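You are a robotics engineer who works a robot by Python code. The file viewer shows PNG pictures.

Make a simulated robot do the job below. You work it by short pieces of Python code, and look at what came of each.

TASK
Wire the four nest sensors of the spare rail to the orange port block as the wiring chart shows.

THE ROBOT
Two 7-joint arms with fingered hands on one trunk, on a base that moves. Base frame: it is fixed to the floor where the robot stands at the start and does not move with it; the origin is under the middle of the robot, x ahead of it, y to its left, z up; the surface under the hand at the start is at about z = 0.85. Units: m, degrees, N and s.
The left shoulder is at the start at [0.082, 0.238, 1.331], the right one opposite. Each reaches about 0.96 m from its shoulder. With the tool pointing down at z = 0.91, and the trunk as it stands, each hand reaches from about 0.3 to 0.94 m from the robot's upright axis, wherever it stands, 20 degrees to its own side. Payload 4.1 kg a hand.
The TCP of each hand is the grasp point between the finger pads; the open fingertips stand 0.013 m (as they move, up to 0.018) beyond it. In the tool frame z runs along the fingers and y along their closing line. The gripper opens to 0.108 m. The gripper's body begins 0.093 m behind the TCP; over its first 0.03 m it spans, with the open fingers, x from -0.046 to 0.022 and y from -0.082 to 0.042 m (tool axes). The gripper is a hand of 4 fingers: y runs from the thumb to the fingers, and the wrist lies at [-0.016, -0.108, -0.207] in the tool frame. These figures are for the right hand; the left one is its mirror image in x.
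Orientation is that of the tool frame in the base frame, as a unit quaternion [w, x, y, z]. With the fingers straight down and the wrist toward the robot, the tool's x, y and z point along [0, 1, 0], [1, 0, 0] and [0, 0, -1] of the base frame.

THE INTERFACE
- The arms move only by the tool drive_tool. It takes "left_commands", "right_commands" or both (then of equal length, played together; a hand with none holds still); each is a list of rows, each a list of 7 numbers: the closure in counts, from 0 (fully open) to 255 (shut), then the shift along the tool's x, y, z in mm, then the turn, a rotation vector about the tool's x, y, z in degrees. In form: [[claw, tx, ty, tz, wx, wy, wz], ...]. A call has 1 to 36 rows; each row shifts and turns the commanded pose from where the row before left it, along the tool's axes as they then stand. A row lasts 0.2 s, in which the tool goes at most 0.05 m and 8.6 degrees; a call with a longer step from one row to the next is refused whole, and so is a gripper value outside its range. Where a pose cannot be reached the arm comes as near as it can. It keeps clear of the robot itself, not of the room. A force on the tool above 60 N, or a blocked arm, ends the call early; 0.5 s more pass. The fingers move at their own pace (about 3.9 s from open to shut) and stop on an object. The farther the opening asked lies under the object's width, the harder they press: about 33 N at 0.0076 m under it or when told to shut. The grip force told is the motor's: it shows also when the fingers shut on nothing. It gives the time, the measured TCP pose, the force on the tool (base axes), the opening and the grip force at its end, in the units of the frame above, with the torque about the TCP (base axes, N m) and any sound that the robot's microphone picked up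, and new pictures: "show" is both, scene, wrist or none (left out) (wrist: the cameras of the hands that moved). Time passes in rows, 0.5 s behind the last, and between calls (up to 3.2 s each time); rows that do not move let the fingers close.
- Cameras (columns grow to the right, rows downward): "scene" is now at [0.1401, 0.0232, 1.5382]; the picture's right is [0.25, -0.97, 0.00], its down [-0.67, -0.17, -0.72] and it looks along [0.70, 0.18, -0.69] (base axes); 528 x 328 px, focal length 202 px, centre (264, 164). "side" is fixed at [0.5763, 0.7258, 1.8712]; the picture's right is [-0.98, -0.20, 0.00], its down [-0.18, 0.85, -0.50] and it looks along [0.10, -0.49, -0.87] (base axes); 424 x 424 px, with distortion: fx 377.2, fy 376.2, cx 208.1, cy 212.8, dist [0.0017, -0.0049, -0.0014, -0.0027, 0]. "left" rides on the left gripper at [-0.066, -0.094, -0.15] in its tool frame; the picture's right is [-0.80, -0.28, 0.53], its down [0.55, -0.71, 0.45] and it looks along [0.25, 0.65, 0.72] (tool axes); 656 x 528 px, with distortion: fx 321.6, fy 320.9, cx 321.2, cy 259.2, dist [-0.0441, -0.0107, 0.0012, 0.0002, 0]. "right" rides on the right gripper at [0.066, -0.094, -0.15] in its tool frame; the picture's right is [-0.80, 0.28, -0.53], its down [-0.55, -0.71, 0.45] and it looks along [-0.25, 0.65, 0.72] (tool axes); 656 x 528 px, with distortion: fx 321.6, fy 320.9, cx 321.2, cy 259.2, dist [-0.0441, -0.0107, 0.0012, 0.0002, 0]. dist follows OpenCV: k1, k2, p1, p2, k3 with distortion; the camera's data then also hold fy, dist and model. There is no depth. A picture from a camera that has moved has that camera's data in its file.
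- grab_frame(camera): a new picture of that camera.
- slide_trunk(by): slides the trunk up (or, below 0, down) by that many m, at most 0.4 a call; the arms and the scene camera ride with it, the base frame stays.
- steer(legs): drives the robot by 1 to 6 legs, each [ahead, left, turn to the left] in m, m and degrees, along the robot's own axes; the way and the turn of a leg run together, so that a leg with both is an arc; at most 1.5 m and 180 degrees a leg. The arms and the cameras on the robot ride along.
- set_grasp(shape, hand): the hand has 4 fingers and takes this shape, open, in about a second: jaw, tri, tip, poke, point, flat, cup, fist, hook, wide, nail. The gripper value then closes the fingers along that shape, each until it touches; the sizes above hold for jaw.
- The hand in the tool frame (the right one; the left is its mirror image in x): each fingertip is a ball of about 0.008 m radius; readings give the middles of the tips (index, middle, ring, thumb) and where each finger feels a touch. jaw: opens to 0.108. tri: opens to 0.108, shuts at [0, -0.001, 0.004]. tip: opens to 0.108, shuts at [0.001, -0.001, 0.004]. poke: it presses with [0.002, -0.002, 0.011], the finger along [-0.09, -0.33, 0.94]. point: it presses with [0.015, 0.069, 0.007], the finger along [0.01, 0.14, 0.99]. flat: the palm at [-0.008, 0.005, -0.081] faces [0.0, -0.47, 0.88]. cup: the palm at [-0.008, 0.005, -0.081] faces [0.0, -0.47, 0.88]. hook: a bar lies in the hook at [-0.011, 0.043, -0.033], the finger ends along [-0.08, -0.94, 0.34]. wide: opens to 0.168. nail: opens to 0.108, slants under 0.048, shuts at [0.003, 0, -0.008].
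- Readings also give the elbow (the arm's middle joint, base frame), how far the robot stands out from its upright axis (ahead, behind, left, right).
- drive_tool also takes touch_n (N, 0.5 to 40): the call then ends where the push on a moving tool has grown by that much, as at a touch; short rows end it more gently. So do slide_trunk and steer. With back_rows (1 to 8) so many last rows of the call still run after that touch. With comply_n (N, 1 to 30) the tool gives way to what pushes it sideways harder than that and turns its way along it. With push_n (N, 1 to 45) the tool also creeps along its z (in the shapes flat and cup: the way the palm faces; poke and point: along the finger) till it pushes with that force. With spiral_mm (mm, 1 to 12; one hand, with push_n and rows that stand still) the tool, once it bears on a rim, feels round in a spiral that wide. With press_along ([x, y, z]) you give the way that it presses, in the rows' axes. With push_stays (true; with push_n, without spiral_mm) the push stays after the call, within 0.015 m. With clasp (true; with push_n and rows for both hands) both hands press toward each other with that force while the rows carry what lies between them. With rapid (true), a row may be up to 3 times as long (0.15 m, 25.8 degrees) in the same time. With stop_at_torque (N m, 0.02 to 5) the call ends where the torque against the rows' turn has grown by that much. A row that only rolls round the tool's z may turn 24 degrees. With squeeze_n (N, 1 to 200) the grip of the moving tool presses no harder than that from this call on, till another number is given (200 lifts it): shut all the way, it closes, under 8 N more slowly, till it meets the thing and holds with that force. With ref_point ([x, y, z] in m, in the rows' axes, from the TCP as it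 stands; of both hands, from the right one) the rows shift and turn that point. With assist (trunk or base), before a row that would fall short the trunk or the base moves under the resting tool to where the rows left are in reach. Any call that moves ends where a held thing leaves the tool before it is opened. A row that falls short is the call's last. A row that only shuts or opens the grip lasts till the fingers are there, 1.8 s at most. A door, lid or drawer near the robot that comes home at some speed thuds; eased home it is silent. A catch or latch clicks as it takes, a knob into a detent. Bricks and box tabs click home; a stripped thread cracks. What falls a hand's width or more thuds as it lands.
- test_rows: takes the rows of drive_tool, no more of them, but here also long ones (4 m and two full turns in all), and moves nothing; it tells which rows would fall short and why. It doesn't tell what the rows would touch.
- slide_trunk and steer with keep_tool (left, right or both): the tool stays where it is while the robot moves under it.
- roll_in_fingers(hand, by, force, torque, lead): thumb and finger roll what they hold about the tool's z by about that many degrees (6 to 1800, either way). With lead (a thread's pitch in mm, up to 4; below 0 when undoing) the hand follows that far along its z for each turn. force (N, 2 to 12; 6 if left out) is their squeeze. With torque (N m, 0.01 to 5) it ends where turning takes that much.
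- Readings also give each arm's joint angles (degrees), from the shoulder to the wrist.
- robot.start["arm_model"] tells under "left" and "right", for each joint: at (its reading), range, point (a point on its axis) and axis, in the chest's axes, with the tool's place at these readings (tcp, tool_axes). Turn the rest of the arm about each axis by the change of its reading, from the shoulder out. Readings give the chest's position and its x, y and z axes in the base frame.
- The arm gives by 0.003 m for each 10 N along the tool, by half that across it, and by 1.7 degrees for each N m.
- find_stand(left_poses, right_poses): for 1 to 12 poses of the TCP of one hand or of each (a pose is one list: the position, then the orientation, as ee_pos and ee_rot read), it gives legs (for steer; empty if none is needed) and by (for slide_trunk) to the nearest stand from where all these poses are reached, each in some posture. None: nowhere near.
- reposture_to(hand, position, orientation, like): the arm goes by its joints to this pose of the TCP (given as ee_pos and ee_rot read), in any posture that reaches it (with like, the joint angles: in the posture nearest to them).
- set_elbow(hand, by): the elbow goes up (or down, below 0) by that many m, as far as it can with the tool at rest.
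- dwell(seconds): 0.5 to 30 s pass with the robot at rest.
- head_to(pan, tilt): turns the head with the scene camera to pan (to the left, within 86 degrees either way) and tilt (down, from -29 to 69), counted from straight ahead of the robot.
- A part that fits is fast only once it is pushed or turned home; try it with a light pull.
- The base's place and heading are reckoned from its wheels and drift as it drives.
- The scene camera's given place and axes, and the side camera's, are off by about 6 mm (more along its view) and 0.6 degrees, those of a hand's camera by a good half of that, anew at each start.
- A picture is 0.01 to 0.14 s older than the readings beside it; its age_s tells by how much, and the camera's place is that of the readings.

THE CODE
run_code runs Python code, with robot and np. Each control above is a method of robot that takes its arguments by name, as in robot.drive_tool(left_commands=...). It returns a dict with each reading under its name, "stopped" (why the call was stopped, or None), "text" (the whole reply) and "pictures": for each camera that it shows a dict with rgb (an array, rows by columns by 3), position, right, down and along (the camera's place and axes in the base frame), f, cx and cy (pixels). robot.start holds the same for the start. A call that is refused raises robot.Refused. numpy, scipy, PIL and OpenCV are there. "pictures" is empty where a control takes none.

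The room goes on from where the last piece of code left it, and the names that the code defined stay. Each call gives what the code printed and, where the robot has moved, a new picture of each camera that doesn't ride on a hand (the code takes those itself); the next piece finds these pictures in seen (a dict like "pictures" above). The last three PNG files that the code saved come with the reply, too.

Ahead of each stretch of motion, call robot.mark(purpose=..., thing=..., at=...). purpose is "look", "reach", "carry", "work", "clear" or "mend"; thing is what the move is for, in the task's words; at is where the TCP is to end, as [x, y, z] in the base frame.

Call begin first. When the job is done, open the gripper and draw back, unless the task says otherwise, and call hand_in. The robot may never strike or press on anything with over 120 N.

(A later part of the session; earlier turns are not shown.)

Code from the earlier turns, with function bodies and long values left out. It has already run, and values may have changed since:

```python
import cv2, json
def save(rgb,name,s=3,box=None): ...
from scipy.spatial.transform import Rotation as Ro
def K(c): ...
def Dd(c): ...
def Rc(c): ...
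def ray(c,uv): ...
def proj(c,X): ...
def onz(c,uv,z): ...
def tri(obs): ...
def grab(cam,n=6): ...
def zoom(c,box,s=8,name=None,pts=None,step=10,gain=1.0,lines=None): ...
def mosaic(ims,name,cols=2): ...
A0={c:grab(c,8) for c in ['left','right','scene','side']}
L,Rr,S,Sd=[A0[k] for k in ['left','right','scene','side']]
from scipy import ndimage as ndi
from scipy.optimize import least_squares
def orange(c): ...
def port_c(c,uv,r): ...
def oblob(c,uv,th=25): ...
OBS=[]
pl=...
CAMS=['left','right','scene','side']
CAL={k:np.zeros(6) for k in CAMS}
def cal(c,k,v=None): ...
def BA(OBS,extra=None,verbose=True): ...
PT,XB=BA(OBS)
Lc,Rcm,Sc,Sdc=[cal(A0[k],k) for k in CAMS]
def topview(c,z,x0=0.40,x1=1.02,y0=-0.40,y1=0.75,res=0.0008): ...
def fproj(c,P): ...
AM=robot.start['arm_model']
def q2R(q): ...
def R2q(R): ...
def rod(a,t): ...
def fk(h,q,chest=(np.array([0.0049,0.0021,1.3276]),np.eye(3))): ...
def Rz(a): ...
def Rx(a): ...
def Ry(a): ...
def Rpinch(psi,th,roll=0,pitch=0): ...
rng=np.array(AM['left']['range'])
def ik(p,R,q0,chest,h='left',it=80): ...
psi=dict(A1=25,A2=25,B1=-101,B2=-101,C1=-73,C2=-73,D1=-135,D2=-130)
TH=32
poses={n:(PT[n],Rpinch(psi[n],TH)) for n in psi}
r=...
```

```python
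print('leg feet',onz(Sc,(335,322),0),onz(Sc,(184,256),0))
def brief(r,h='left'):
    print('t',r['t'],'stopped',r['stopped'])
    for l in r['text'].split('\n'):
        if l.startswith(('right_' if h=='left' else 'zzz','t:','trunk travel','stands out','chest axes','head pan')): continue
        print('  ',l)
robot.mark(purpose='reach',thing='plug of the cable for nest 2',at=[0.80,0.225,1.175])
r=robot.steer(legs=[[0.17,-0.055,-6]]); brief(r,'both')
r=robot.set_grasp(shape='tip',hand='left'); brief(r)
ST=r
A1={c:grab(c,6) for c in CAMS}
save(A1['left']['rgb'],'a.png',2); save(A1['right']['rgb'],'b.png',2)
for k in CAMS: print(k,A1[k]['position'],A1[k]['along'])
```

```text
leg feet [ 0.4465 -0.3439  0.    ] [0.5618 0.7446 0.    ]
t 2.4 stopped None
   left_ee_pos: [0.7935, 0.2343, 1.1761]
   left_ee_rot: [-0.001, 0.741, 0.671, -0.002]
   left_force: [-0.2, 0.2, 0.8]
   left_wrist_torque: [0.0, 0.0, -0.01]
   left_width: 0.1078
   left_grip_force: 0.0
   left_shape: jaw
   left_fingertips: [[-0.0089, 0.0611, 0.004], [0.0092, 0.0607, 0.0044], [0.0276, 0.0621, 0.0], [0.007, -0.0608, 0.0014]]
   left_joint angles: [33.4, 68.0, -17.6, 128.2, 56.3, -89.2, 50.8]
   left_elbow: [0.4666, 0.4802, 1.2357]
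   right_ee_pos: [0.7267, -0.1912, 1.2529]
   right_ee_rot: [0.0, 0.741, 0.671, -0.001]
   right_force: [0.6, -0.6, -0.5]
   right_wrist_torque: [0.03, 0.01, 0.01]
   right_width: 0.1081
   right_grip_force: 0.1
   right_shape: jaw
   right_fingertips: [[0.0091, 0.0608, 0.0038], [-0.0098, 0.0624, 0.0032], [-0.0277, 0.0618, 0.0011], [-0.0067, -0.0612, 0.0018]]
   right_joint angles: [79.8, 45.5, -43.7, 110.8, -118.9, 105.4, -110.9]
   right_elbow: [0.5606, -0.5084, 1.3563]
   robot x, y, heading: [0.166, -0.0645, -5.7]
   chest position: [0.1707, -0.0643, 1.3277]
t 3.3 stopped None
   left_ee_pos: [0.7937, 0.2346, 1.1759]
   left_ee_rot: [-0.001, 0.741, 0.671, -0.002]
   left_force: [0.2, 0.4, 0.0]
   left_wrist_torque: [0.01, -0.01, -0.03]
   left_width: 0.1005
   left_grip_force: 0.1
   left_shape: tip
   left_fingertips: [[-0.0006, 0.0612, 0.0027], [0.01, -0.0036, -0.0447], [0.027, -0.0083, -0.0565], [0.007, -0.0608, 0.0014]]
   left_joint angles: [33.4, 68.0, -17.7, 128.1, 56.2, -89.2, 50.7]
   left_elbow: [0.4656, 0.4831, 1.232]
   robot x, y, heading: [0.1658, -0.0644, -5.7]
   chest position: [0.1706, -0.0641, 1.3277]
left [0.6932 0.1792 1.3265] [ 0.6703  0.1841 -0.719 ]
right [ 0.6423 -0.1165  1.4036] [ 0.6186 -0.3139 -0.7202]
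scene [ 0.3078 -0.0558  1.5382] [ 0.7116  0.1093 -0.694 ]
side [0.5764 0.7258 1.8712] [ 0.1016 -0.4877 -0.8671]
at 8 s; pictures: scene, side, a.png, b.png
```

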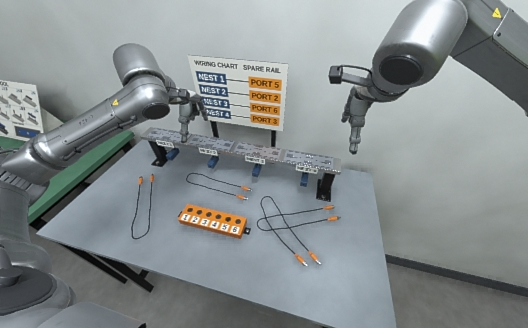

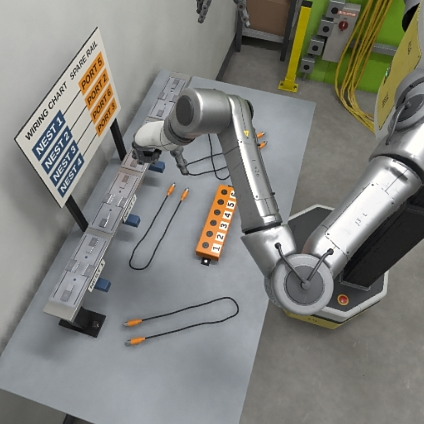

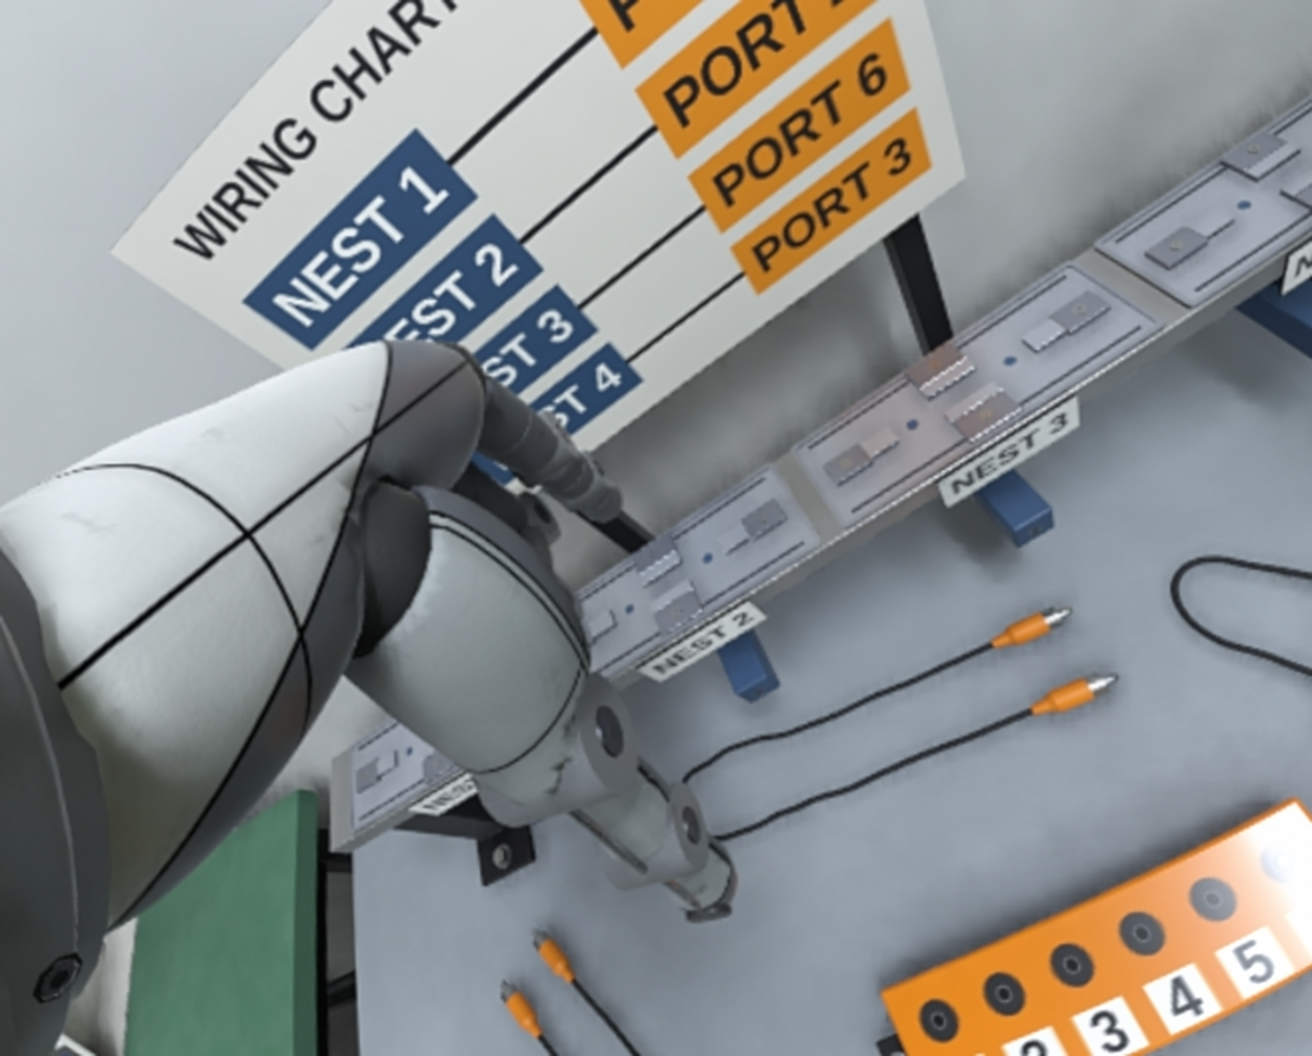

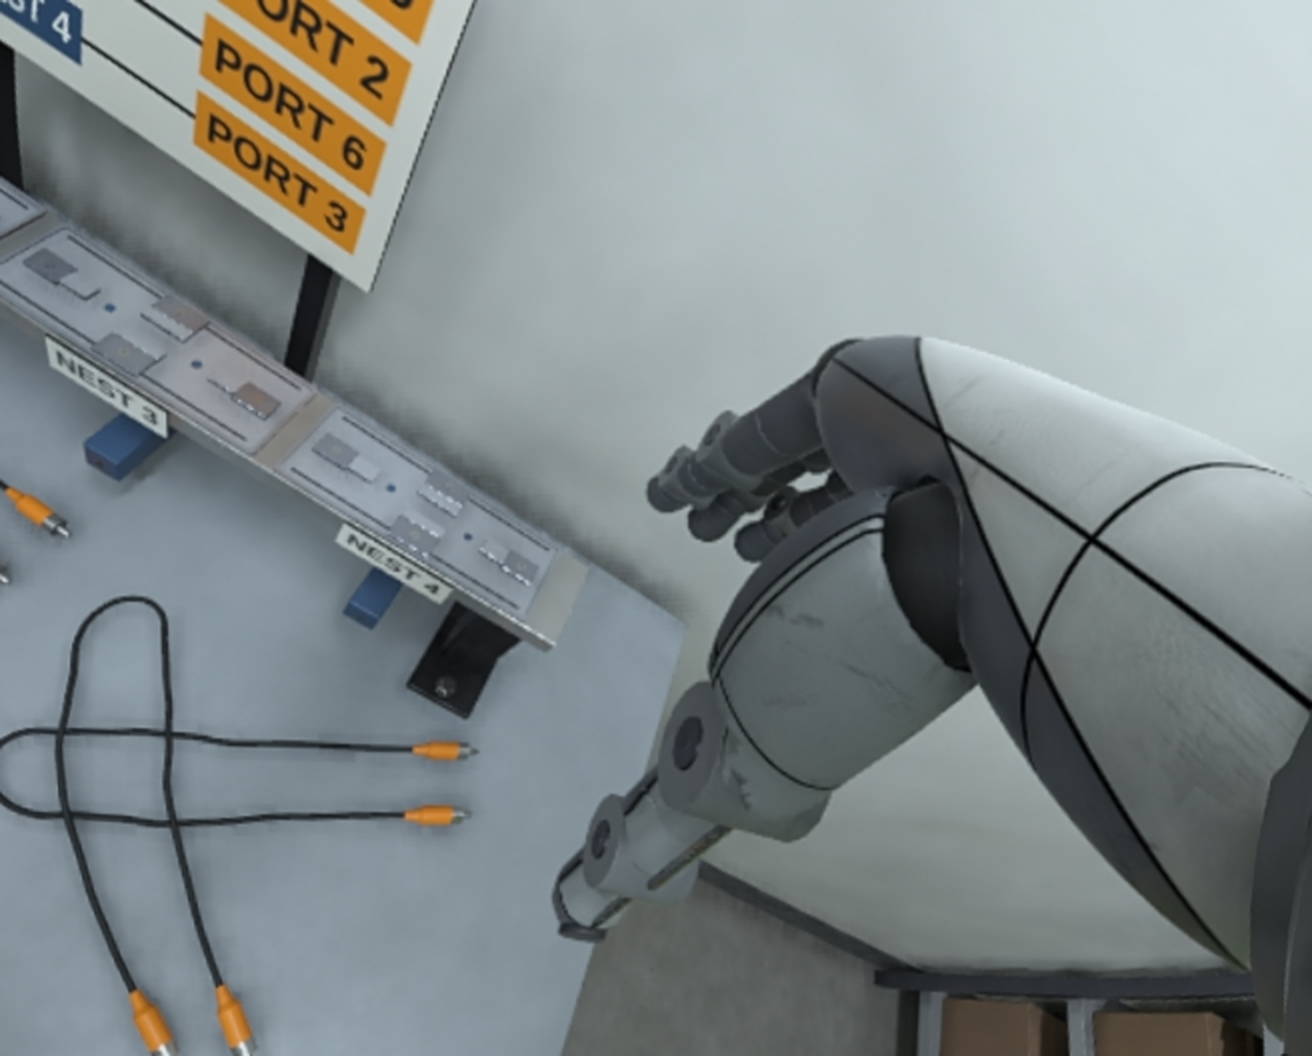

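```python
from scipy.spatial.transform import Slerp, RotationSpline
from scipy.interpolate import PchipInterpolator
def pose(h='left',r=None):
    r=ST if r is None else r
    return np.array(r[h+'_ee_pos'],float),q2R(r[h+'_ee_rot'])
CLAW={'left':0,'right':0}
def path(wps,h='left',vp=0.03,vr=7.0,n=None,nmin=3,start=None):
    p0,R0=pose(h) if start is None else start
    Ps=[p0]+[np.array(w[0],float) for w in wps]; Rs=[R0]+[w[1] for w in wps]
    d=[max(np.linalg.norm(Ps[i+1]-Ps[i])/vp,np.degrees(Ro.from_matrix(Rs[i].T@Rs[i+1]).magnitude())/vr,1e-3) for i in range(len(wps))]
    T=np.r_[0,np.cumsum(d)]
    fp=PchipInterpolator(T,np.array(Ps)); fr=Slerp(T,Ro.from_matrix(np.array(Rs)))
    if n is None: n=max(nmin,int(np.ceil(T[-1]+2)))
    w=np.minimum(1,np.minimum(np.arange(1,n+1),np.arange(n,0,-1))/3.); s=np.minimum(np.cumsum(w)/w.sum()*T[-1],T[-1])
    return [(p0,R0)]+[(fp(t),fr(t).as_matrix()) for t in s]
def rows_of(P,claw):
    out=[]
    for i in range(len(P)-1):
        (p,R),(p2,R2)=P[i],P[i+1]
        c=claw[min(i,len(claw)-1)] if hasattr(claw,'__len__') else claw
        out.append([float(c)]+[float(v) for v in R.T@(p2-p)*1000]+[float(v) for v in Ro.from_matrix(R.T@R2).as_rotvec(degrees=True)])
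    return out
LOG=[]
def short(r,h='left'):
    p,R=pose(h,r)
    print('t',r['t'],'stop',r['stopped'],'p',p,'F',r[h+'_force'],'T',r[h+'_wrist_torque'],'w',r[h+'_width'],'g',r[h+'_grip_force'])
    print('   tips',r[h+'_fingertips'][0],r[h+'_fingertips'][3],'q',r[h+'_joint angles'],'elb',np.round(r[h+'_elbow'],2),'base',r['robot x, y, heading'],r['chest position'][2])
    std=('t:','trunk travel','stands out','chest','head pan','robot x')+tuple(a+b for a in('left_','right_') for b in('ee_pos','ee_rot','force:','wrist_torque:','width','grip_force','shape','fingertips','joint','elbow'))
    for l in r['text'].split('\n'):
        if not l.startswith(std): print('   >',l)
def drive(rows,h='left',quiet=False,**kw):
    global ST
    r=robot.drive_tool(**{h+'_commands':rows},**kw); ST=r; LOG.append(r); CLAW[h]=rows[-1][0]
    if not quiet: short(r,h)
    return r
def go(wps,claw=None,h='left',vp=0.03,vr=7.0,n=None,nmin=3,test=True,**kw):
    rows=rows_of(path(wps,h,vp,vr,n,nmin),CLAW[h] if claw is None else claw)
    if test:
        t=robot.test_rows(**{h+'_commands':rows}); print('test:',t['text'][:300],len(rows))
        if test=='only': return t
    return drive(rows,h,**kw)
def mark(p,t,at): robot.mark(purpose=p,thing=t,at=[round(float(v),4) for v in at])
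TH=30
Rg=Rpinch(-101,TH)
wp=[([0.78,0.17,1.04],Rpinch(-99,18)),([0.81,0.125,0.935],Rg)]
t=go(wp,170,test='only'); print(t)
```

```text
test: every row is in reach
left fingertips at the last pose, as now bent (base frame): [[0.868, 0.11, 0.934], [0.811, 0.158, 0.975], [0.811, 0.177, 0.974], [0.75, 0.14, 0.931]] 11
{'stopped': None, 'text': 'every row is in reach\nleft fingertips at the last pose, as now bent (base frame): [[0.868, 0.11, 0.934], [0.811, 0.158, 0.975], [0.811, 0.177, 0.974], [0.75, 0.14, 0.931]]', 'every row is in reach': '', 'left fingertips at the last pose, as now bent (base frame)': [[0.868, 0.11, 0.934], [0.811, 0.158, 0.975], [0.811, 0.177, 0.974], [0.75, 0.14, 0.931]], 'pictures': {}}
at 11 s; pictures: scene, side
```

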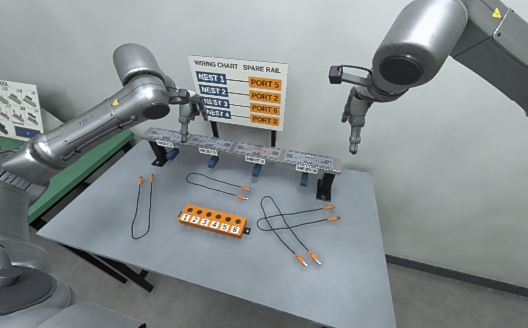

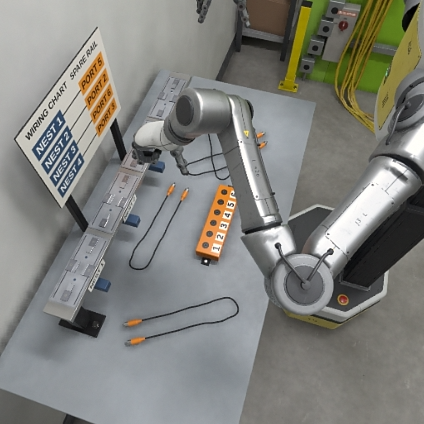

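```python
mark('reach','sensor plug of the cable for nest 2',PT['B1'])
wp=[([0.785,0.17,1.04],Rpinch(-99,18)),([0.808,0.125,0.935],Rg)]
r=go(wp,170,n=14,test=False)
V={}
def look(name,cams=('left',),n=4):
    global ST
    V[name]={}
    for c in cams:
        Ls=[robot.grab_frame(camera=c) for i in range(n)]
        d=dict(Ls[-1]['pictures'][c]); d['rgb']=np.mean([l['pictures'][c]['rgb'].astype(float) for l in Ls],0); V[name][c]=d
        if c=='left': d['drift']=Ls[-1]['pictures'][c]['position']-Ls[0]['pictures'][c]['position']
    if 'left_ee_pos' in Ls[-1]: ST=Ls[-1]
    V[name]['st']=ST
    return V[name]
v=look('hB1'); print(robot.grab_frame(camera='left')['text'],v['left']['drift'])
p,R=pose(); print(R.T@(v['left']['position']-p))
save(v['left']['rgb'],'a.png',2)
```

```text
t 14.7 stop None p [0.8061 0.1222 0.9364] F [0.6, -0.5, -0.9] T [0.0, -0.03, 0.02] w 0.035 g 0.1
   tips [-0.0016, 0.025, 0.004] [0.0029, -0.0258, 0.0035] q [15.8, 45.1, -23.5, 109.6, 51.3, -54.6, 39.8] elb [0.41 0.41 1.07] base [0.1659, -0.0644, -5.7] 1.3277
   > left joints allow a turn about the tool's z of: [190.0, -140.0]
taken [0. 0. 0.]
[-0.0648 -0.0939 -0.1504]
at 15 s; pictures: scene, side, a.png
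```

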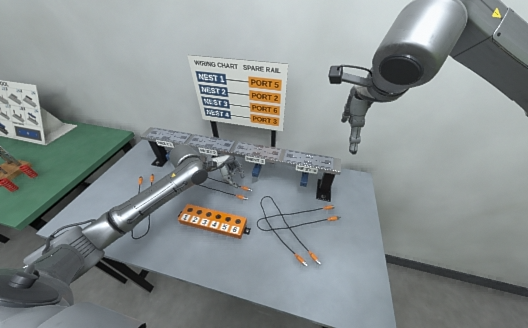

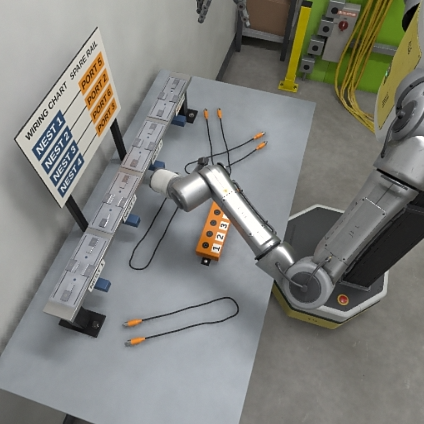

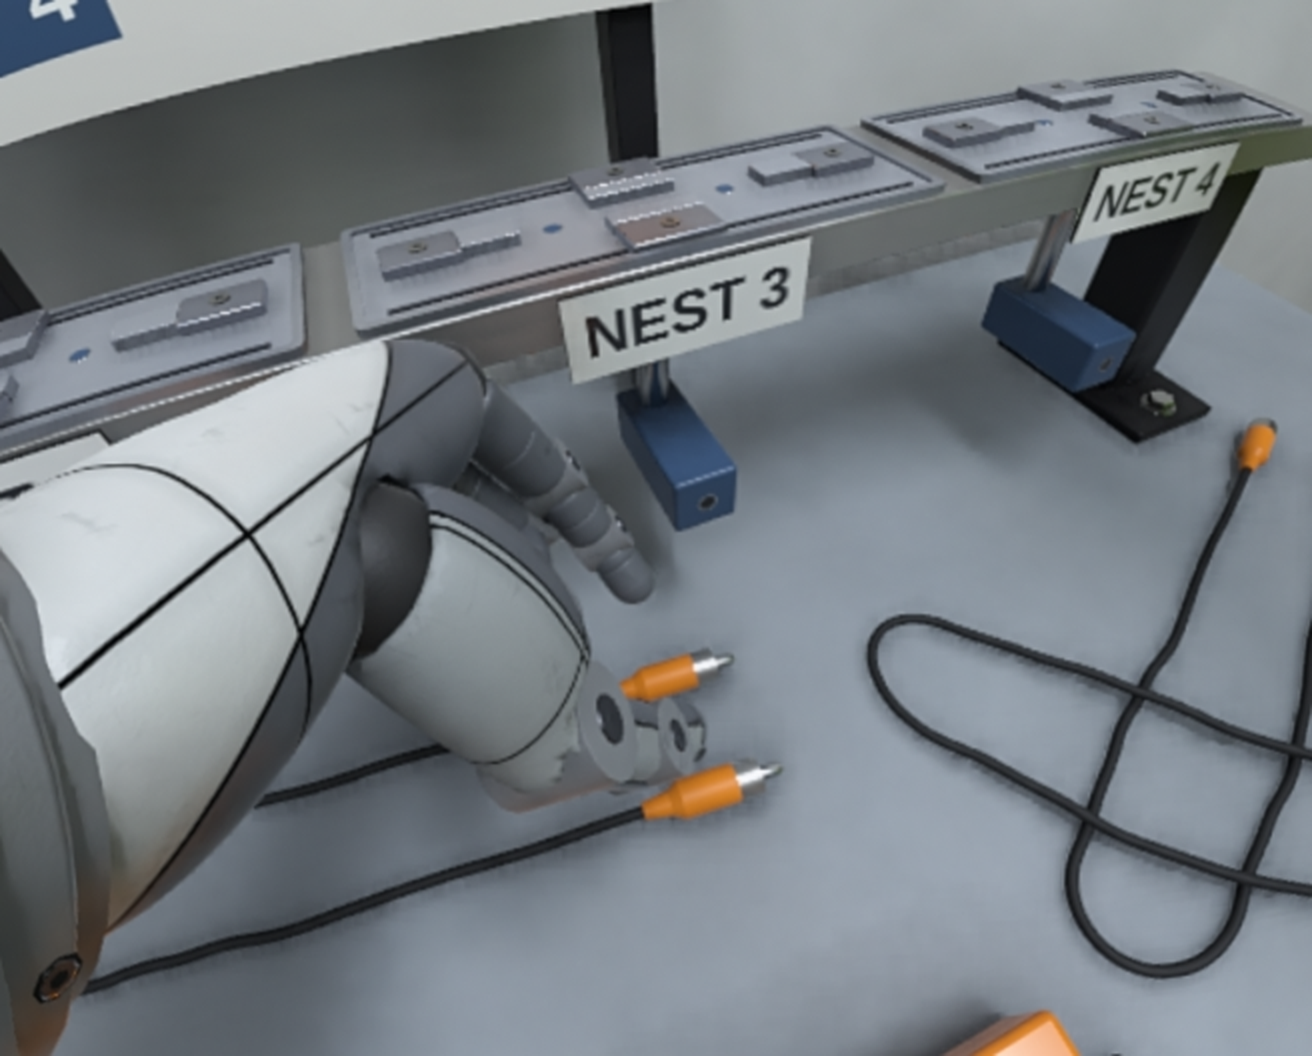

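```python
c=V['hB1']['left']
zoom(c,(290,265,400,420),9,'a.png',gain=1.2)
mosaic([zoom(c,(325,215,385,275),10,gain=1.6),zoom(c,(520,150,580,210),10,gain=1.6),zoom(A1['left'],(350,310,410,370),10,gain=1.6),zoom(A1['left'],(485,230,545,290),10,gain=1.6)],'b.png')
zoom(c,(520,325,656,465),8,'c.png',gain=1.8)
print(ST['left_ee_pos'],ST['left_ee_rot'],repr(c['position'].tolist()),c['right'].tolist())
def chest(r): 
    u,s,vt=np.linalg.svd(np.array(r['chest axes']).T); return np.array(r['chest position']),u@vt
for r_,c_ in [(robot.start,L),(ST,c)]:
    t,Rt,_,_=fk('left',r_['left_joint angles'],chest(r_)); p,R=pose('left',r_)
    print(t-p,Ro.from_matrix(R.T@Rt).as_rotvec(degrees=True),Rt.T@(c_['position']-t),R.T@(c_['position']-p)); print(Rc(c_)@R, Rc(c_)@(p-c_['position']))
```

```text
[0.8061, 0.1222, 0.9364] [0.165, 0.747, 0.613, -0.198] [0.717, 0.1589, 1.0988] [-0.4596, -0.8856, -0.0666]
[-0.0057 -0.      0.0036] [-0.1483  0.1551 -0.0004] [-0.066  -0.0878 -0.1485] [-0.0664 -0.0939 -0.1516]
[[-0.7963 -0.2845  0.5338]
 [ 0.5507 -0.706   0.4453]
 [ 0.2501  0.6486  0.7189]] [0.0013 0.0378 0.1865]
[-0.0045 -0.      0.0024] [-0.2968  0.08   -0.0942] [-0.0625 -0.0889 -0.1494] [-0.0648 -0.0939 -0.1504]
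[[-0.7981 -0.2792  0.534 ]
 [ 0.5472 -0.7067  0.4484]
 [ 0.2522  0.6501  0.7168]] [0.0024 0.0366 0.1852]
at 15 s; pictures: a.png, b.png, c.png
```

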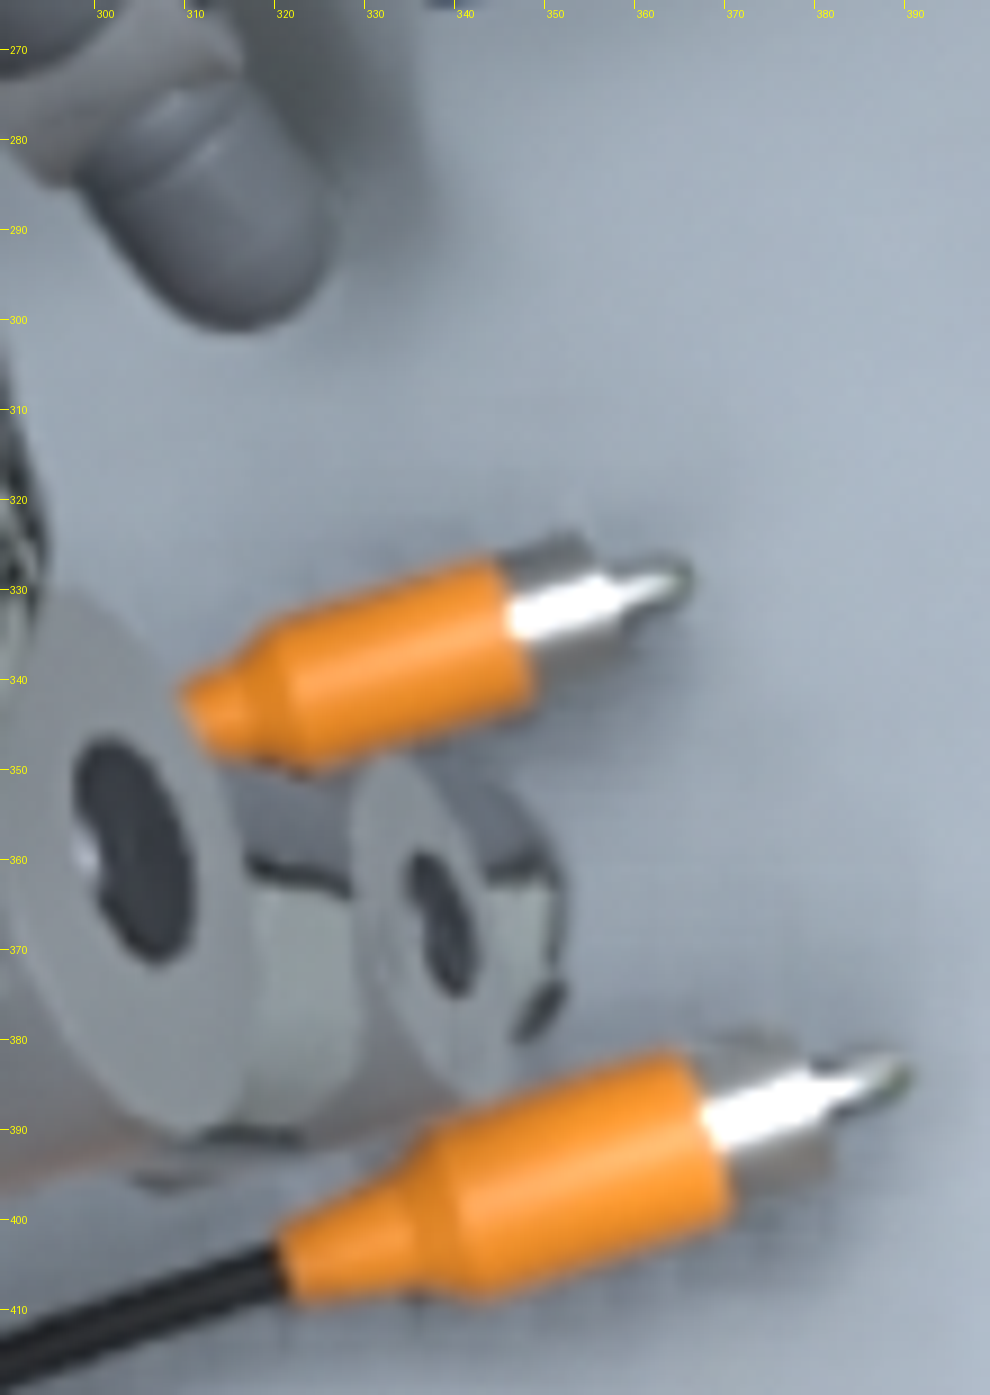

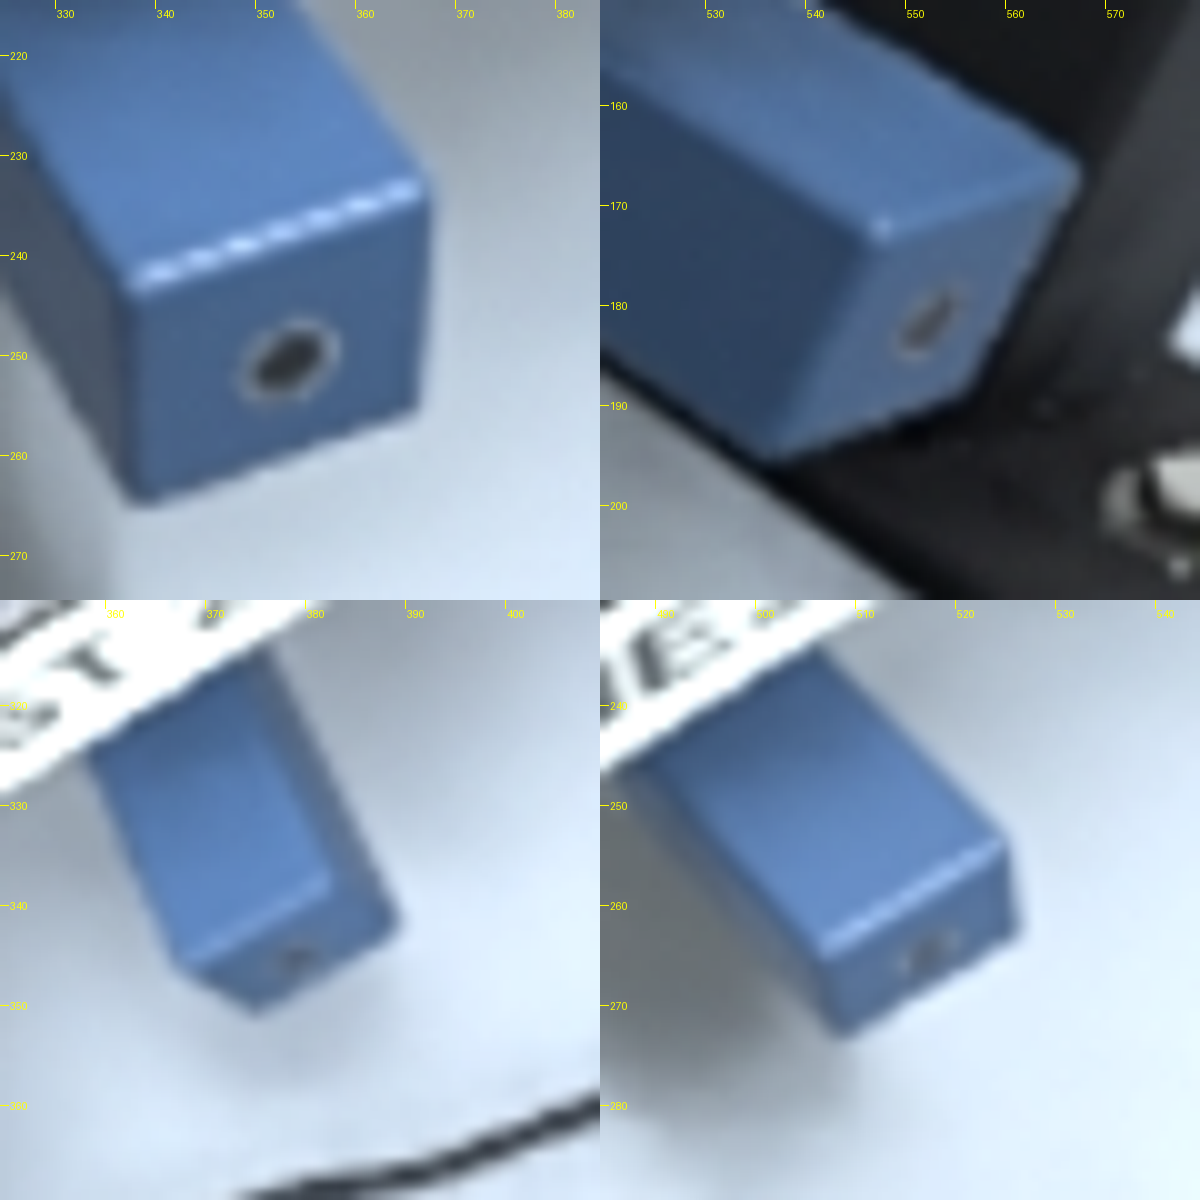

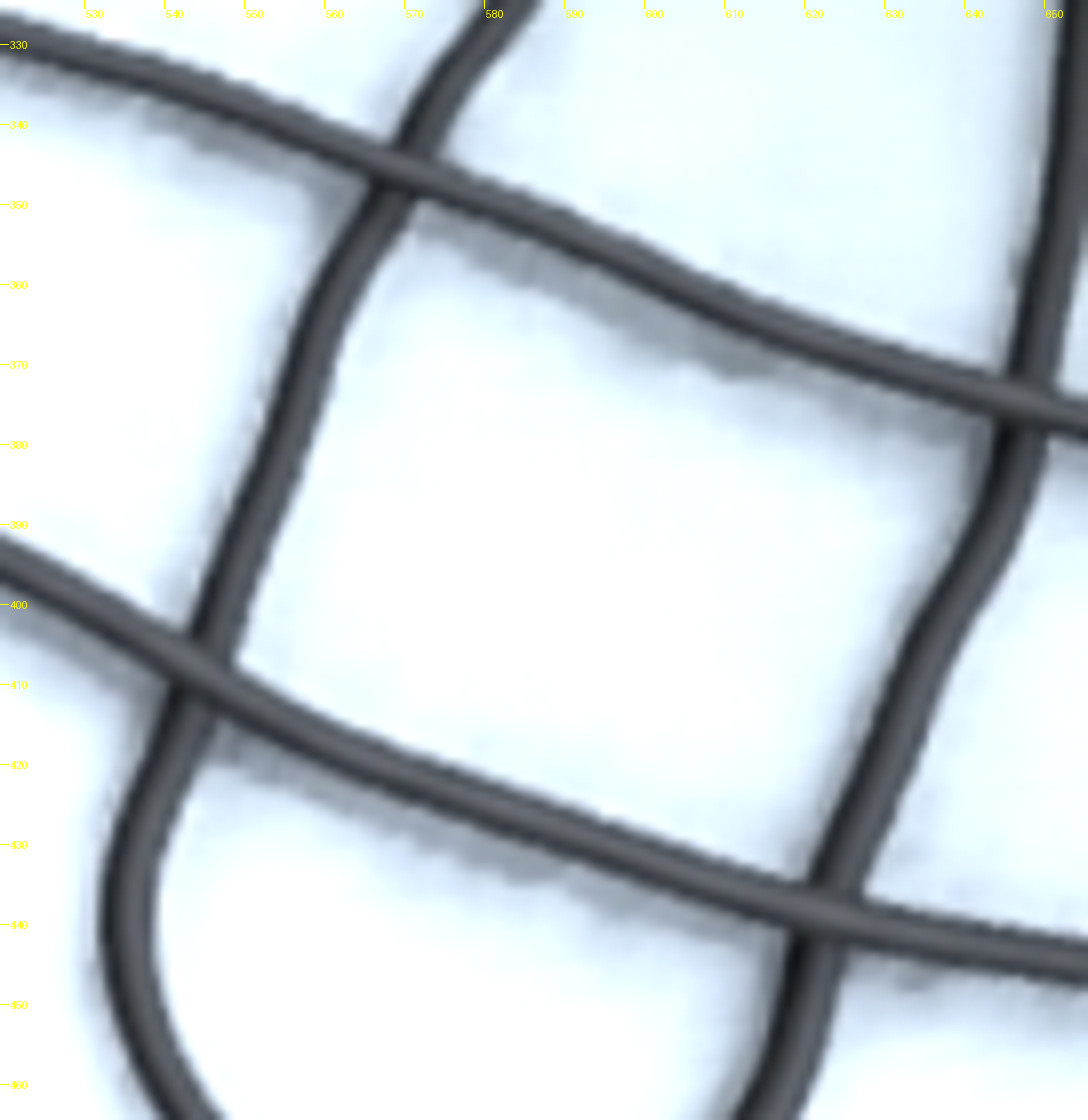

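```python
PROF=dict(rb=7.25,s1=-21.,s2=-25.,r2=4.7,s3=-36.,r3=3.3,rc=6.0,sc=9.,rp=1.9,sp=18.)
def poly(P=None):
    P=P or PROF
    h=[(0,P['rb']),(P['s1'],P['rb']),(P['s2'],P['r2']),(P['s3'],P['r3'])]
    return np.array([(0,-9)]+h+[(P['s3'],-9)],float)
def sdf(s,rho,pg):
    q=np.stack([s,rho],-1); d=np.full(s.shape,1e9)
    for a,b in zip(pg[:-1],pg[1:]):
        e=b-a; w=q-a; t=np.clip((w@e)/(e@e),0,1); d=np.minimum(d,((w-t[...,None]*e)**2).sum(-1))
    ins=(s<0)&(s>pg[-1,0])&(rho<np.interp(s,pg[1:-1,0][::-1],pg[1:-1,1][::-1]))
    return np.sqrt(d)*np.where(ins,-1,1)
def rays(c,uv):
    p=cv2.undistortPoints(np.array(uv,float)[:,None],K(c),Dd(c))[:,0]
    d=np.c_[p,np.ones(len(p))]@Rc(c); return d/np.linalg.norm(d,axis=1)[:,None]
def contour(c,seeds,frac=0.5):
    o=orange(c); lab,n=ndi.label(o>45); out=[]
    ls=set(lab[int(round(v)),int(round(u))] for u,v in np.atleast_2d(seeds) if 0<=u<o.shape[1]-1 and 0<=v<o.shape[0]-1)-{0}
    for l in ls:
        m=ndi.binary_dilation(lab==l,iterations=2); hi=np.percentile(o[lab==l],65); lo=np.median(o[ndi.binary_dilation(m,iterations=2)&~m]); th=lo+frac*(hi-lo)
        f=o-th
        Y,X=np.nonzero(m[:,:-1]&m[:,1:]&(f[:,:-1]*f[:,1:]<0)); out+=list(zip(X+f[Y,X]/(f[Y,X]-f[Y,X+1]),Y))
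        Y,X=np.nonzero(m[:-1]&m[1:]&(f[:-1]*f[1:]<0)); out+=list(zip(X,Y+f[Y,X]/(f[Y,X]-f[Y+1,X])))
    return np.array(out,float)
def silres(c,D,F,a,P=None):
    # F: front centre of the orange barrel, a: axis; result in mm
    o=np.array(c['position']); t0=D@(F-0.015*a-o); t=t0[:,None]+np.linspace(-0.022,0.022,111)[None]
    X=(o+D[:,None]*t[...,None]-F)*1000; s=X@a; rho=np.sqrt(np.maximum((X**2).sum(-1)-s*s,0))
    return sdf(s,rho,poly(P)).min(1)
def axis(psi,pitch=0): return Rz(psi)@Ry(pitch)@np.array([1.,0,0])
def seeds_of(c,F,a): return fproj(c,[F+a*s/1000 for s in (-3,-8,-13,-18,-24,-30)])
def fit_table(c,cen,psi0,z,uv=None,P=None):
    a=axis(psi0); F=np.r_[cen[:2],z]+0.0105*a
    cu=contour(c,seeds_of(c,F,a) if uv is None else [uv]); D=rays(c,cu)
    c0=onz(c,cu.mean(0),z)+0.005*a
    f=lambda x:silres(c,D,np.r_[x[:2]/1000,z]+0.0105*axis(x[2]),axis(x[2]),P)
    x=np.r_[c0[:2]*1000,psi0]
    x=least_squares(f,x,loss='soft_l1',f_scale=1,diff_step=None).x
    s=least_squares(f,x,loss='cauchy',f_scale=0.4)
    return np.r_[s.x[:2]/1000,z],s.x[2],np.median(s.fun),np.median(np.abs(s.fun)),cu
def outline(c,F,a):
    P=PROF; pr=[(P['s3'],P['r3']),(P['s2'],P['r2']),(P['s1'],P['rb']),(0,P['rb']),(0,P['rc']),(P['sc'],P['rc']),(P['sc'],P['rp']),(P['sp']-1.2,P['rp']),(P['sp'],0.5)]
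    n=np.cross(a,F-c['position']); n/=np.linalg.norm(n); m=np.cross(a,n)
    Ls=[fproj(c,[F+(a*s+sg*n*r)/1000 for s,r in pr]) for sg in(1,-1)]
    for s,r in [(0,P['rb']),(P['sc'],P['rc']),(P['s3'],P['r3'])]:
        Ls.append(fproj(c,[F+(a*s+r*(n*np.cos(t)+m*np.sin(t)))/1000 for t in np.linspace(0,np.pi,13)]))
    return Ls
c=cal(V['hB1']['left'],'left')
cen,ps,_,_,cu=fit_table(c,PT['B2'],-101,0.864,(350,396)); D=rays(c,cu)
keys=['rb','s1','s2','r2','s3','r3']
f=lambda x:silres(c,D,np.r_[x[:2]/1000,0.864]+0.0105*axis(x[2]),axis(x[2]),dict(zip(keys,x[3:])))
s=least_squares(f,np.r_[cen[:2]*1000,ps,[PROF[k] for k in keys]]); print(s.x,np.std(s.fun))
# observations
OB=[]
def addob(n,k,c,uv,sg=0.25,ep=1): OB.append(dict(n=n,k=k,c=c,uv=np.array(uv,float),sg=sg,ep=ep))
for o in OBS:
    if o[0][0] in 'PN': addob(*o,0.25,0)
PSI=dict(psi)
def addplug(n,k,c,uv,ep=1,sg=0.3):
    cc=cal(c,k); cen,ps,m,ma,cu=fit_table(cc,PT[n],PSI[n],PT[n][2],uv); addob(n,k,c,proj(cc,cen)[0],sg,ep); print(n,k,cen,round(ps,1),round(m,2),round(ma,2))
for n,d in pl.items():
    for k,uv in d.items(): addplug(n,k,A0[k],uv,0)
for n,uv in [('B1',(513,315)),('B2',(535,347)),('A2',(276,478)),('A1',(260,505))]: addplug(n,'left',A1['left'],uv)
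for n,uv in [('B1',(17,254)),('C1',(222,375)),('C2',(218,408)),('D1',(116,510)),('D2',(75,512))]: addplug(n,'right',A1['right'],uv)
for n,uv in [('B1',(335,338)),('B2',(352,396)),('C1',(628,222))]: addplug(n,'left',V['hB1']['left'],uv)
for i,uv in enumerate([(469,510),(502,496),(536,482),(571,466),(606,449)]): addob('P%d'%(i+1),'left',A1['left'],port_c(A1['left'],uv,14))
addob('N2','left',A1['left'],(378.8,345.6),0.4); addob('N3','left',A1['left'],(517.3,264.7),0.4)
addob('N3','left',V['hB1']['left'],(353.5,250.6)); addob('N4','left',V['hB1']['left'],(552.2,181.8))
cs=cal(A1['scene'],'scene')
for i in range(6): 
    n='P%d'%(i+1); addob(n,'scene',A1['scene'],port_c(A1['scene'],proj(cs,PT[n])[0],4.2)); addob(n,'side',A1['side'],port_c(A1['side'],proj(Sdc,PT[n])[0],5),0.25,0)
for n in PSI: addplug(n,'scene',A1['scene'],proj(cs,PT[n])[0])
```

```text
[ 782.25    118.1881 -101.2642    6.5882  -19.8507  -24.4475    4.2401  -34.3768    2.6393] 0.10936128239065744
A1 scene [0.8017 0.5718 0.864 ] 28.7 0.31 0.44
A1 side [0.8033 0.573  0.864 ] 25.9 -0.01 0.18
A2 scene [0.8234 0.5279 0.864 ] 31.9 0.28 0.46
A2 side [0.8248 0.53   0.864 ] 25.5 0.03 0.26
A2 left [0.8234 0.5282 0.864 ] 24.5 -0.43 0.43
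B1 scene [0.8286 0.1038 0.8641] -98.7 0.98 1.1
B1 side [0.8298 0.1023 0.8641] -100.6 0.43 0.52
B1 left [0.8301 0.1021 0.8641] -98.5 -0.42 0.42
B1 right [0.8296 0.1036 0.8641] -100.1 -0.78 0.78
B2 scene [0.7814 0.1132 0.8641] -102.8 0.43 0.52
B2 side [0.783  0.1122 0.8641] -100.3 0.39 0.43
B2 left [0.7822 0.1122 0.8641] -101.8 -0.44 0.44
B2 right [0.7827 0.1091 0.8641] -101.1 -0.42 0.42
C1 scene [ 0.7867 -0.2398  0.864 ] -71.1 0.36 0.71
C1 side [ 0.7871 -0.2392  0.864 ] -72.8 0.22 0.44
C1 right [ 0.7873 -0.2399  0.864 ] -70.8 -0.48 0.48
C2 scene [ 0.7398 -0.2526  0.864 ] -72.0 0.25 0.55
C2 side [ 0.7402 -0.2527  0.864 ] -71.0 0.5 0.63
C2 right [ 0.7406 -0.2531  0.864 ] -69.3 -0.49 0.49
D1 scene [ 0.585  -0.1769  0.864 ] -134.9 0.18 0.42
D1 side [ 0.5852 -0.1762  0.864 ] -137.8 0.32 0.58
D1 right [ 0.5848 -0.1773  0.864 ] -134.0 -0.56 0.56
D2 scene [ 0.5718 -0.1334  0.864 ] -127.4 0.17 0.33
D2 side [ 0.5716 -0.1329  0.864 ] -129.5 0.42 0.54
D2 right [ 0.5708 -0.1341  0.864 ] -128.3 -0.46 0.46
B1 left [0.83   0.1074 0.8641] -101.4 -0.54 0.54
B2 left [0.784  0.1164 0.8641] -98.7 -0.55 0.55
A2 left [0.8235 0.5355 0.864 ] 29.5 -0.34 0.4
A1 left [0.8015 0.5775 0.864 ] 29.5 -0.47 0.47
B1 right [0.8296 0.1069 0.8641] -98.4 -0.78 0.78
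C1 right [ 0.7891 -0.2396  0.864 ] -69.6 -0.43 0.46
C2 right [ 0.7419 -0.2514  0.864 ] -69.1 -0.51 0.51
D1 right [ 0.5861 -0.1765  0.864 ] -134.4 -0.36 0.36
D2 right [ 0.5721 -0.1335  0.864 ] -128.5 -0.53 0.53
B1 left [0.8279 0.1091 0.8641] -101.1 -0.37 0.37
B2 left [0.7817 0.1183 0.8641] -100.9 -0.45 0.45
C1 left [ 0.789  -0.2343  0.864 ] -74.2 -0.45 0.52
A1 scene [0.7987 0.5726 0.864 ] 29.7 0.18 0.29
A2 scene [0.8197 0.5296 0.864 ] 26.8 0.18 0.38
B1 scene [0.8284 0.1065 0.8641] -102.5 0.03 0.43
B2 scene [0.7823 0.1152 0.8641] -97.6 -0.03 0.29
C1 scene [ 0.7875 -0.2364  0.864 ] -71.6 0.29 0.46
C2 scene [ 0.741  -0.2511  0.864 ] -70.1 0.35 0.44
D1 scene [ 0.5866 -0.176   0.864 ] -132.7 0.09 0.37
D2 scene [ 0.5721 -0.1331  0.864 ] -127.5 -0.02 0.23
at 15 s; pictures: none, as the robot has not moved
```

```python
PROF.update(rb=6.7,s1=-20.,s2=-24.5,r2=4.3,s3=-34.6,r3=2.7,rc=5.7,sc=8.5,rp=1.8,sp=16.)
MOUNTS=[]
def addmount(c,r):
    p,R=pose('left',r); MOUNTS.append((R.T@(c['position']-p),Rc(c)@R))
addmount(L,robot.start); addmount(V['hB1']['left'],V['hB1']['st'])
addmount(A1['left'],{'left_ee_pos':[0.7937, 0.2346, 1.1759],'left_ee_rot':[-0.001, 0.741, 0.671, -0.002]})
def mount():
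    return np.mean([m[0] for m in MOUNTS],0),Ro.from_matrix(np.array([m[1] for m in MOUNTS])).mean().as_matrix()
def toolcam():
    t,M=mount(); d=dict(L); d['position']=t; d['right'],d['down'],d['along']=M; return d
def tcp_from_cam(c):
    t,M=mount(); R=Rc(c).T@M; return c['position']-R@t,R
TIPOB=[((-0.0016,0.025,0.004),(314.8,289.6)),((-0.0089,0.0611,0.004),(309.5,243.5)),((0.0092,0.0607,0.0044),(289.5,258.5))]
ODO=np.zeros(3)
def odo(c,v=None):
    v=ODO if v is None else v
    R=Rz(np.degrees(v[2])); d=dict(c); c0=np.array([0.75,0.15,0])
    d['position']=R@(c['position']-c0)+c0+[v[0],v[1],0]
    for k in('right','down','along'): d[k]=R@np.array(c[k])
    return d
EXTRA=[] # (name, direction, value, sigma)
FR={}
def BA2(verbose=True,fs=(0.0004,0.08)):
    global ODO,PT,XB2
    free=sorted(set(o['n'] for o in OB if o['n'][0] not in 'PN'))
    frames={}
    for o in OB: frames.setdefault(id(o['c']),[]).append(o)
    frames=list(frames.values()); nf=38+3*len(free)
    x0=list(np.concatenate([CAL[k] for k in CAMS]))+list(PT['P1'])+[-0.104,0.038]+list(PT['N1'])+[-0.104,0.2]+[0.864]+list(ODO)
    for n in free: x0+=list(PT[n])
    x0+=[0]*(6*len(frames)); tc=toolcam()
    def unpack(x):
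        pts={}
        for i in range(6): pts['P%d'%(i+1)]=x[24:27]+i*x[28]*np.array([np.sin(x[27]),-np.cos(x[27]),0])
        for i in range(4): pts['N%d'%(i+1)]=x[29:32]+i*x[33]*np.array([np.sin(x[32]),-np.cos(x[32]),0])
        for i,n in enumerate(free): pts[n]=x[38+3*i:41+3*i]
        return pts
    def fcam(x,j):
        o=frames[j][0]; i=CAMS.index(o['k']); c=cal(o['c'],o['k'],x[6*i:6*i+6]+x[nf+6*j:nf+6*j+6])
        return odo(c,x[35:38]) if o['ep']==0 else c
    def res(x):
        pts=unpack(x); r=[]
        for j,fr in enumerate(frames):
            r.append(((fproj(fcam(x,j),[pts[o['n']] for o in fr])-[o['uv'] for o in fr])/np.array([o['sg'] for o in fr])[:,None]).ravel())
        for j,fr in enumerate(frames):
            s=0.1 if fr[0]['k']=='side' else 1
            r+=[x[nf+6*j:nf+6*j+3]/(fs[0]*s),x[nf+6*j+3:nf+6*j+6]/np.radians(fs[1]*s)]
        for i,k in enumerate(CAMS):
            s=0.55 if i<2 else 1
            r+=[x[6*i:6*i+3]/(np.array([.004,.004,.006])*s),x[6*i+3:6*i+6]/(np.radians(.4)*s)]
        r.append(x[35:38]/[0.005,0.005,0.01])
        r.append([(pts[n][2]-x[34])/0.0004 for n in free if n[0] in 'ABCD'])
        r.append([(pts[n]@np.array(d)-v)/sg for n,d,v,sg in EXTRA])
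        r.append(((fproj(cal(tc,'left',x[:6]),[t[0] for t in TIPOB])-[t[1] for t in TIPOB])/1.2).ravel())
        return np.concatenate(r)
    s=least_squares(res,np.array(x0,float),x_scale=0.001,loss='soft_l1',f_scale=2,max_nfev=12)
    x=s.x; PT.update(unpack(x)); sd=np.sqrt(np.diag(np.linalg.inv(s.jac.T@s.jac))); XB2=x
    for i,k in enumerate(CAMS): CAL[k]=x[6*i:6*i+6].copy()
    ODO=x[35:38].copy()
    for j,fr in enumerate(frames): FR[id(fr[0]['c'])]=fcam(x,j)
    if verbose:
        for i,k in enumerate(CAMS): print(k,CAL[k][:3]*1000,np.degrees(CAL[k][3:]),'sd',np.round(sd[6*i:6*i+3]*1000,1))
        print('ports',x[24:29],sd[24:29],'\nnests',x[29:34],sd[29:34],'\nplug z',x[34],sd[34],'odo',ODO,'cost',s.cost,len(s.fun)-len(x),'tips',s.fun[-2*len(TIPOB):])
        j=0
        for q,fr in enumerate(frames):
            if fr[0]['k']=='left': print('  frame',q,np.round(x[nf+6*q:nf+6*q+3]*1000,2),np.round(np.degrees(x[nf+6*q+3:nf+6*q+6]),2))
            for o in fr:
                if np.abs(s.fun[2*j:2*j+2]).max()>2.5: print('  big',q,o['n'],o['k'],s.fun[2*j:2*j+2])
                j+=1
import time; t0=time.time(); BA2(); print(time.time()-t0)
for n in PT: print(n,PT[n])
c=cal(V['hB1']['left'],'left')
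ls=[]
for n,uv in [('B1',(335,338)),('B2',(352,396))]:
    cen,ps,m,ma,cu=fit_table(c,PT[n],-101,PT[n][2],uv); print(n,cen,ps,m,ma); ls+=outline(c,cen+0.0105*axis(ps),axis(ps))
zoom(c,(290,265,400,420),8,'a.png',gain=1.2,lines=ls,pts=fproj(cal(toolcam(),'left'),[ST['left_fingertips'][0],ST['left_fingertips'][3]]))
```

```text
left [ 1.8907  0.022  -1.1953] [-0.3154  0.0452  0.1167] sd [0.6 0.7 1.5]
right [-1.6833  0.4967  2.9956] [-0.0895  0.3236 -0.1185] sd [1.5 1.3 1.6]
scene [-0.735   4.1888  1.0659] [-0.4236 -0.048  -0.252 ] sd [2.  2.8 2.1]
side [-1.2178  1.6596  5.6895] [-0.1359  0.0082  0.2135] sd [3.2 3.  3.1]
ports [ 0.6774  0.2833  0.8844 -0.0969  0.0379] [0.0012 0.0009 0.002  0.0026 0.0001] 
nests [ 0.895   0.4682  0.9211 -0.0977  0.1999] [0.0018 0.0013 0.0018 0.0025 0.0007] 
plug z 0.8613739772872986 0.002076002154735343 odo [-0.0011  0.003   0.0059] cost 48.24386019628669 163 tips [ 0.2277 -0.663  -0.0645  0.6156  0.5288  0.3486]
  frame 0 [-0.21 -0.01 -0.1 ] [-0.   -0.12  0.02]
  big 1 B2 right [-4.1469 -2.866 ]
  frame 4 [ 0.1   0.07 -0.1 ] [-0.05  0.08 -0.  ]
  frame 6 [ 0.03 -0.1   0.16] [ 0.03  0.   -0.  ]
0.9484808444976807
P1 [0.6774 0.2833 0.8844]
P2 [0.6737 0.2456 0.8844]
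P3 [0.67   0.2079 0.8844]
P4 [0.6664 0.1702 0.8844]
P5 [0.6627 0.1325 0.8844]
P6 [0.659  0.0948 0.8844]
N1 [0.895  0.4682 0.9211]
N2 [0.8755 0.2693 0.9211]
N3 [0.856  0.0704 0.9211]
N4 [ 0.8365 -0.1285  0.9211]
A1 [0.7992 0.5747 0.8613]
A2 [0.8206 0.5318 0.8612]
B1 [0.8275 0.1058 0.8621]
B2 [0.7815 0.1144 0.861 ]
C1 [ 0.788  -0.2385  0.8615]
C2 [ 0.7408 -0.2511  0.8614]
D1 [ 0.5851 -0.1761  0.8614]
D2 [ 0.571  -0.133   0.8613]
B1 [0.8278 0.1057 0.8621] -101.01879841798548 -0.17113838758825706 0.17113838758825706
B2 [0.7817 0.1147 0.861 ] -101.294916882168 -0.051863567524834675 0.0769230459527294
at 15 s; pictures: a.png
```

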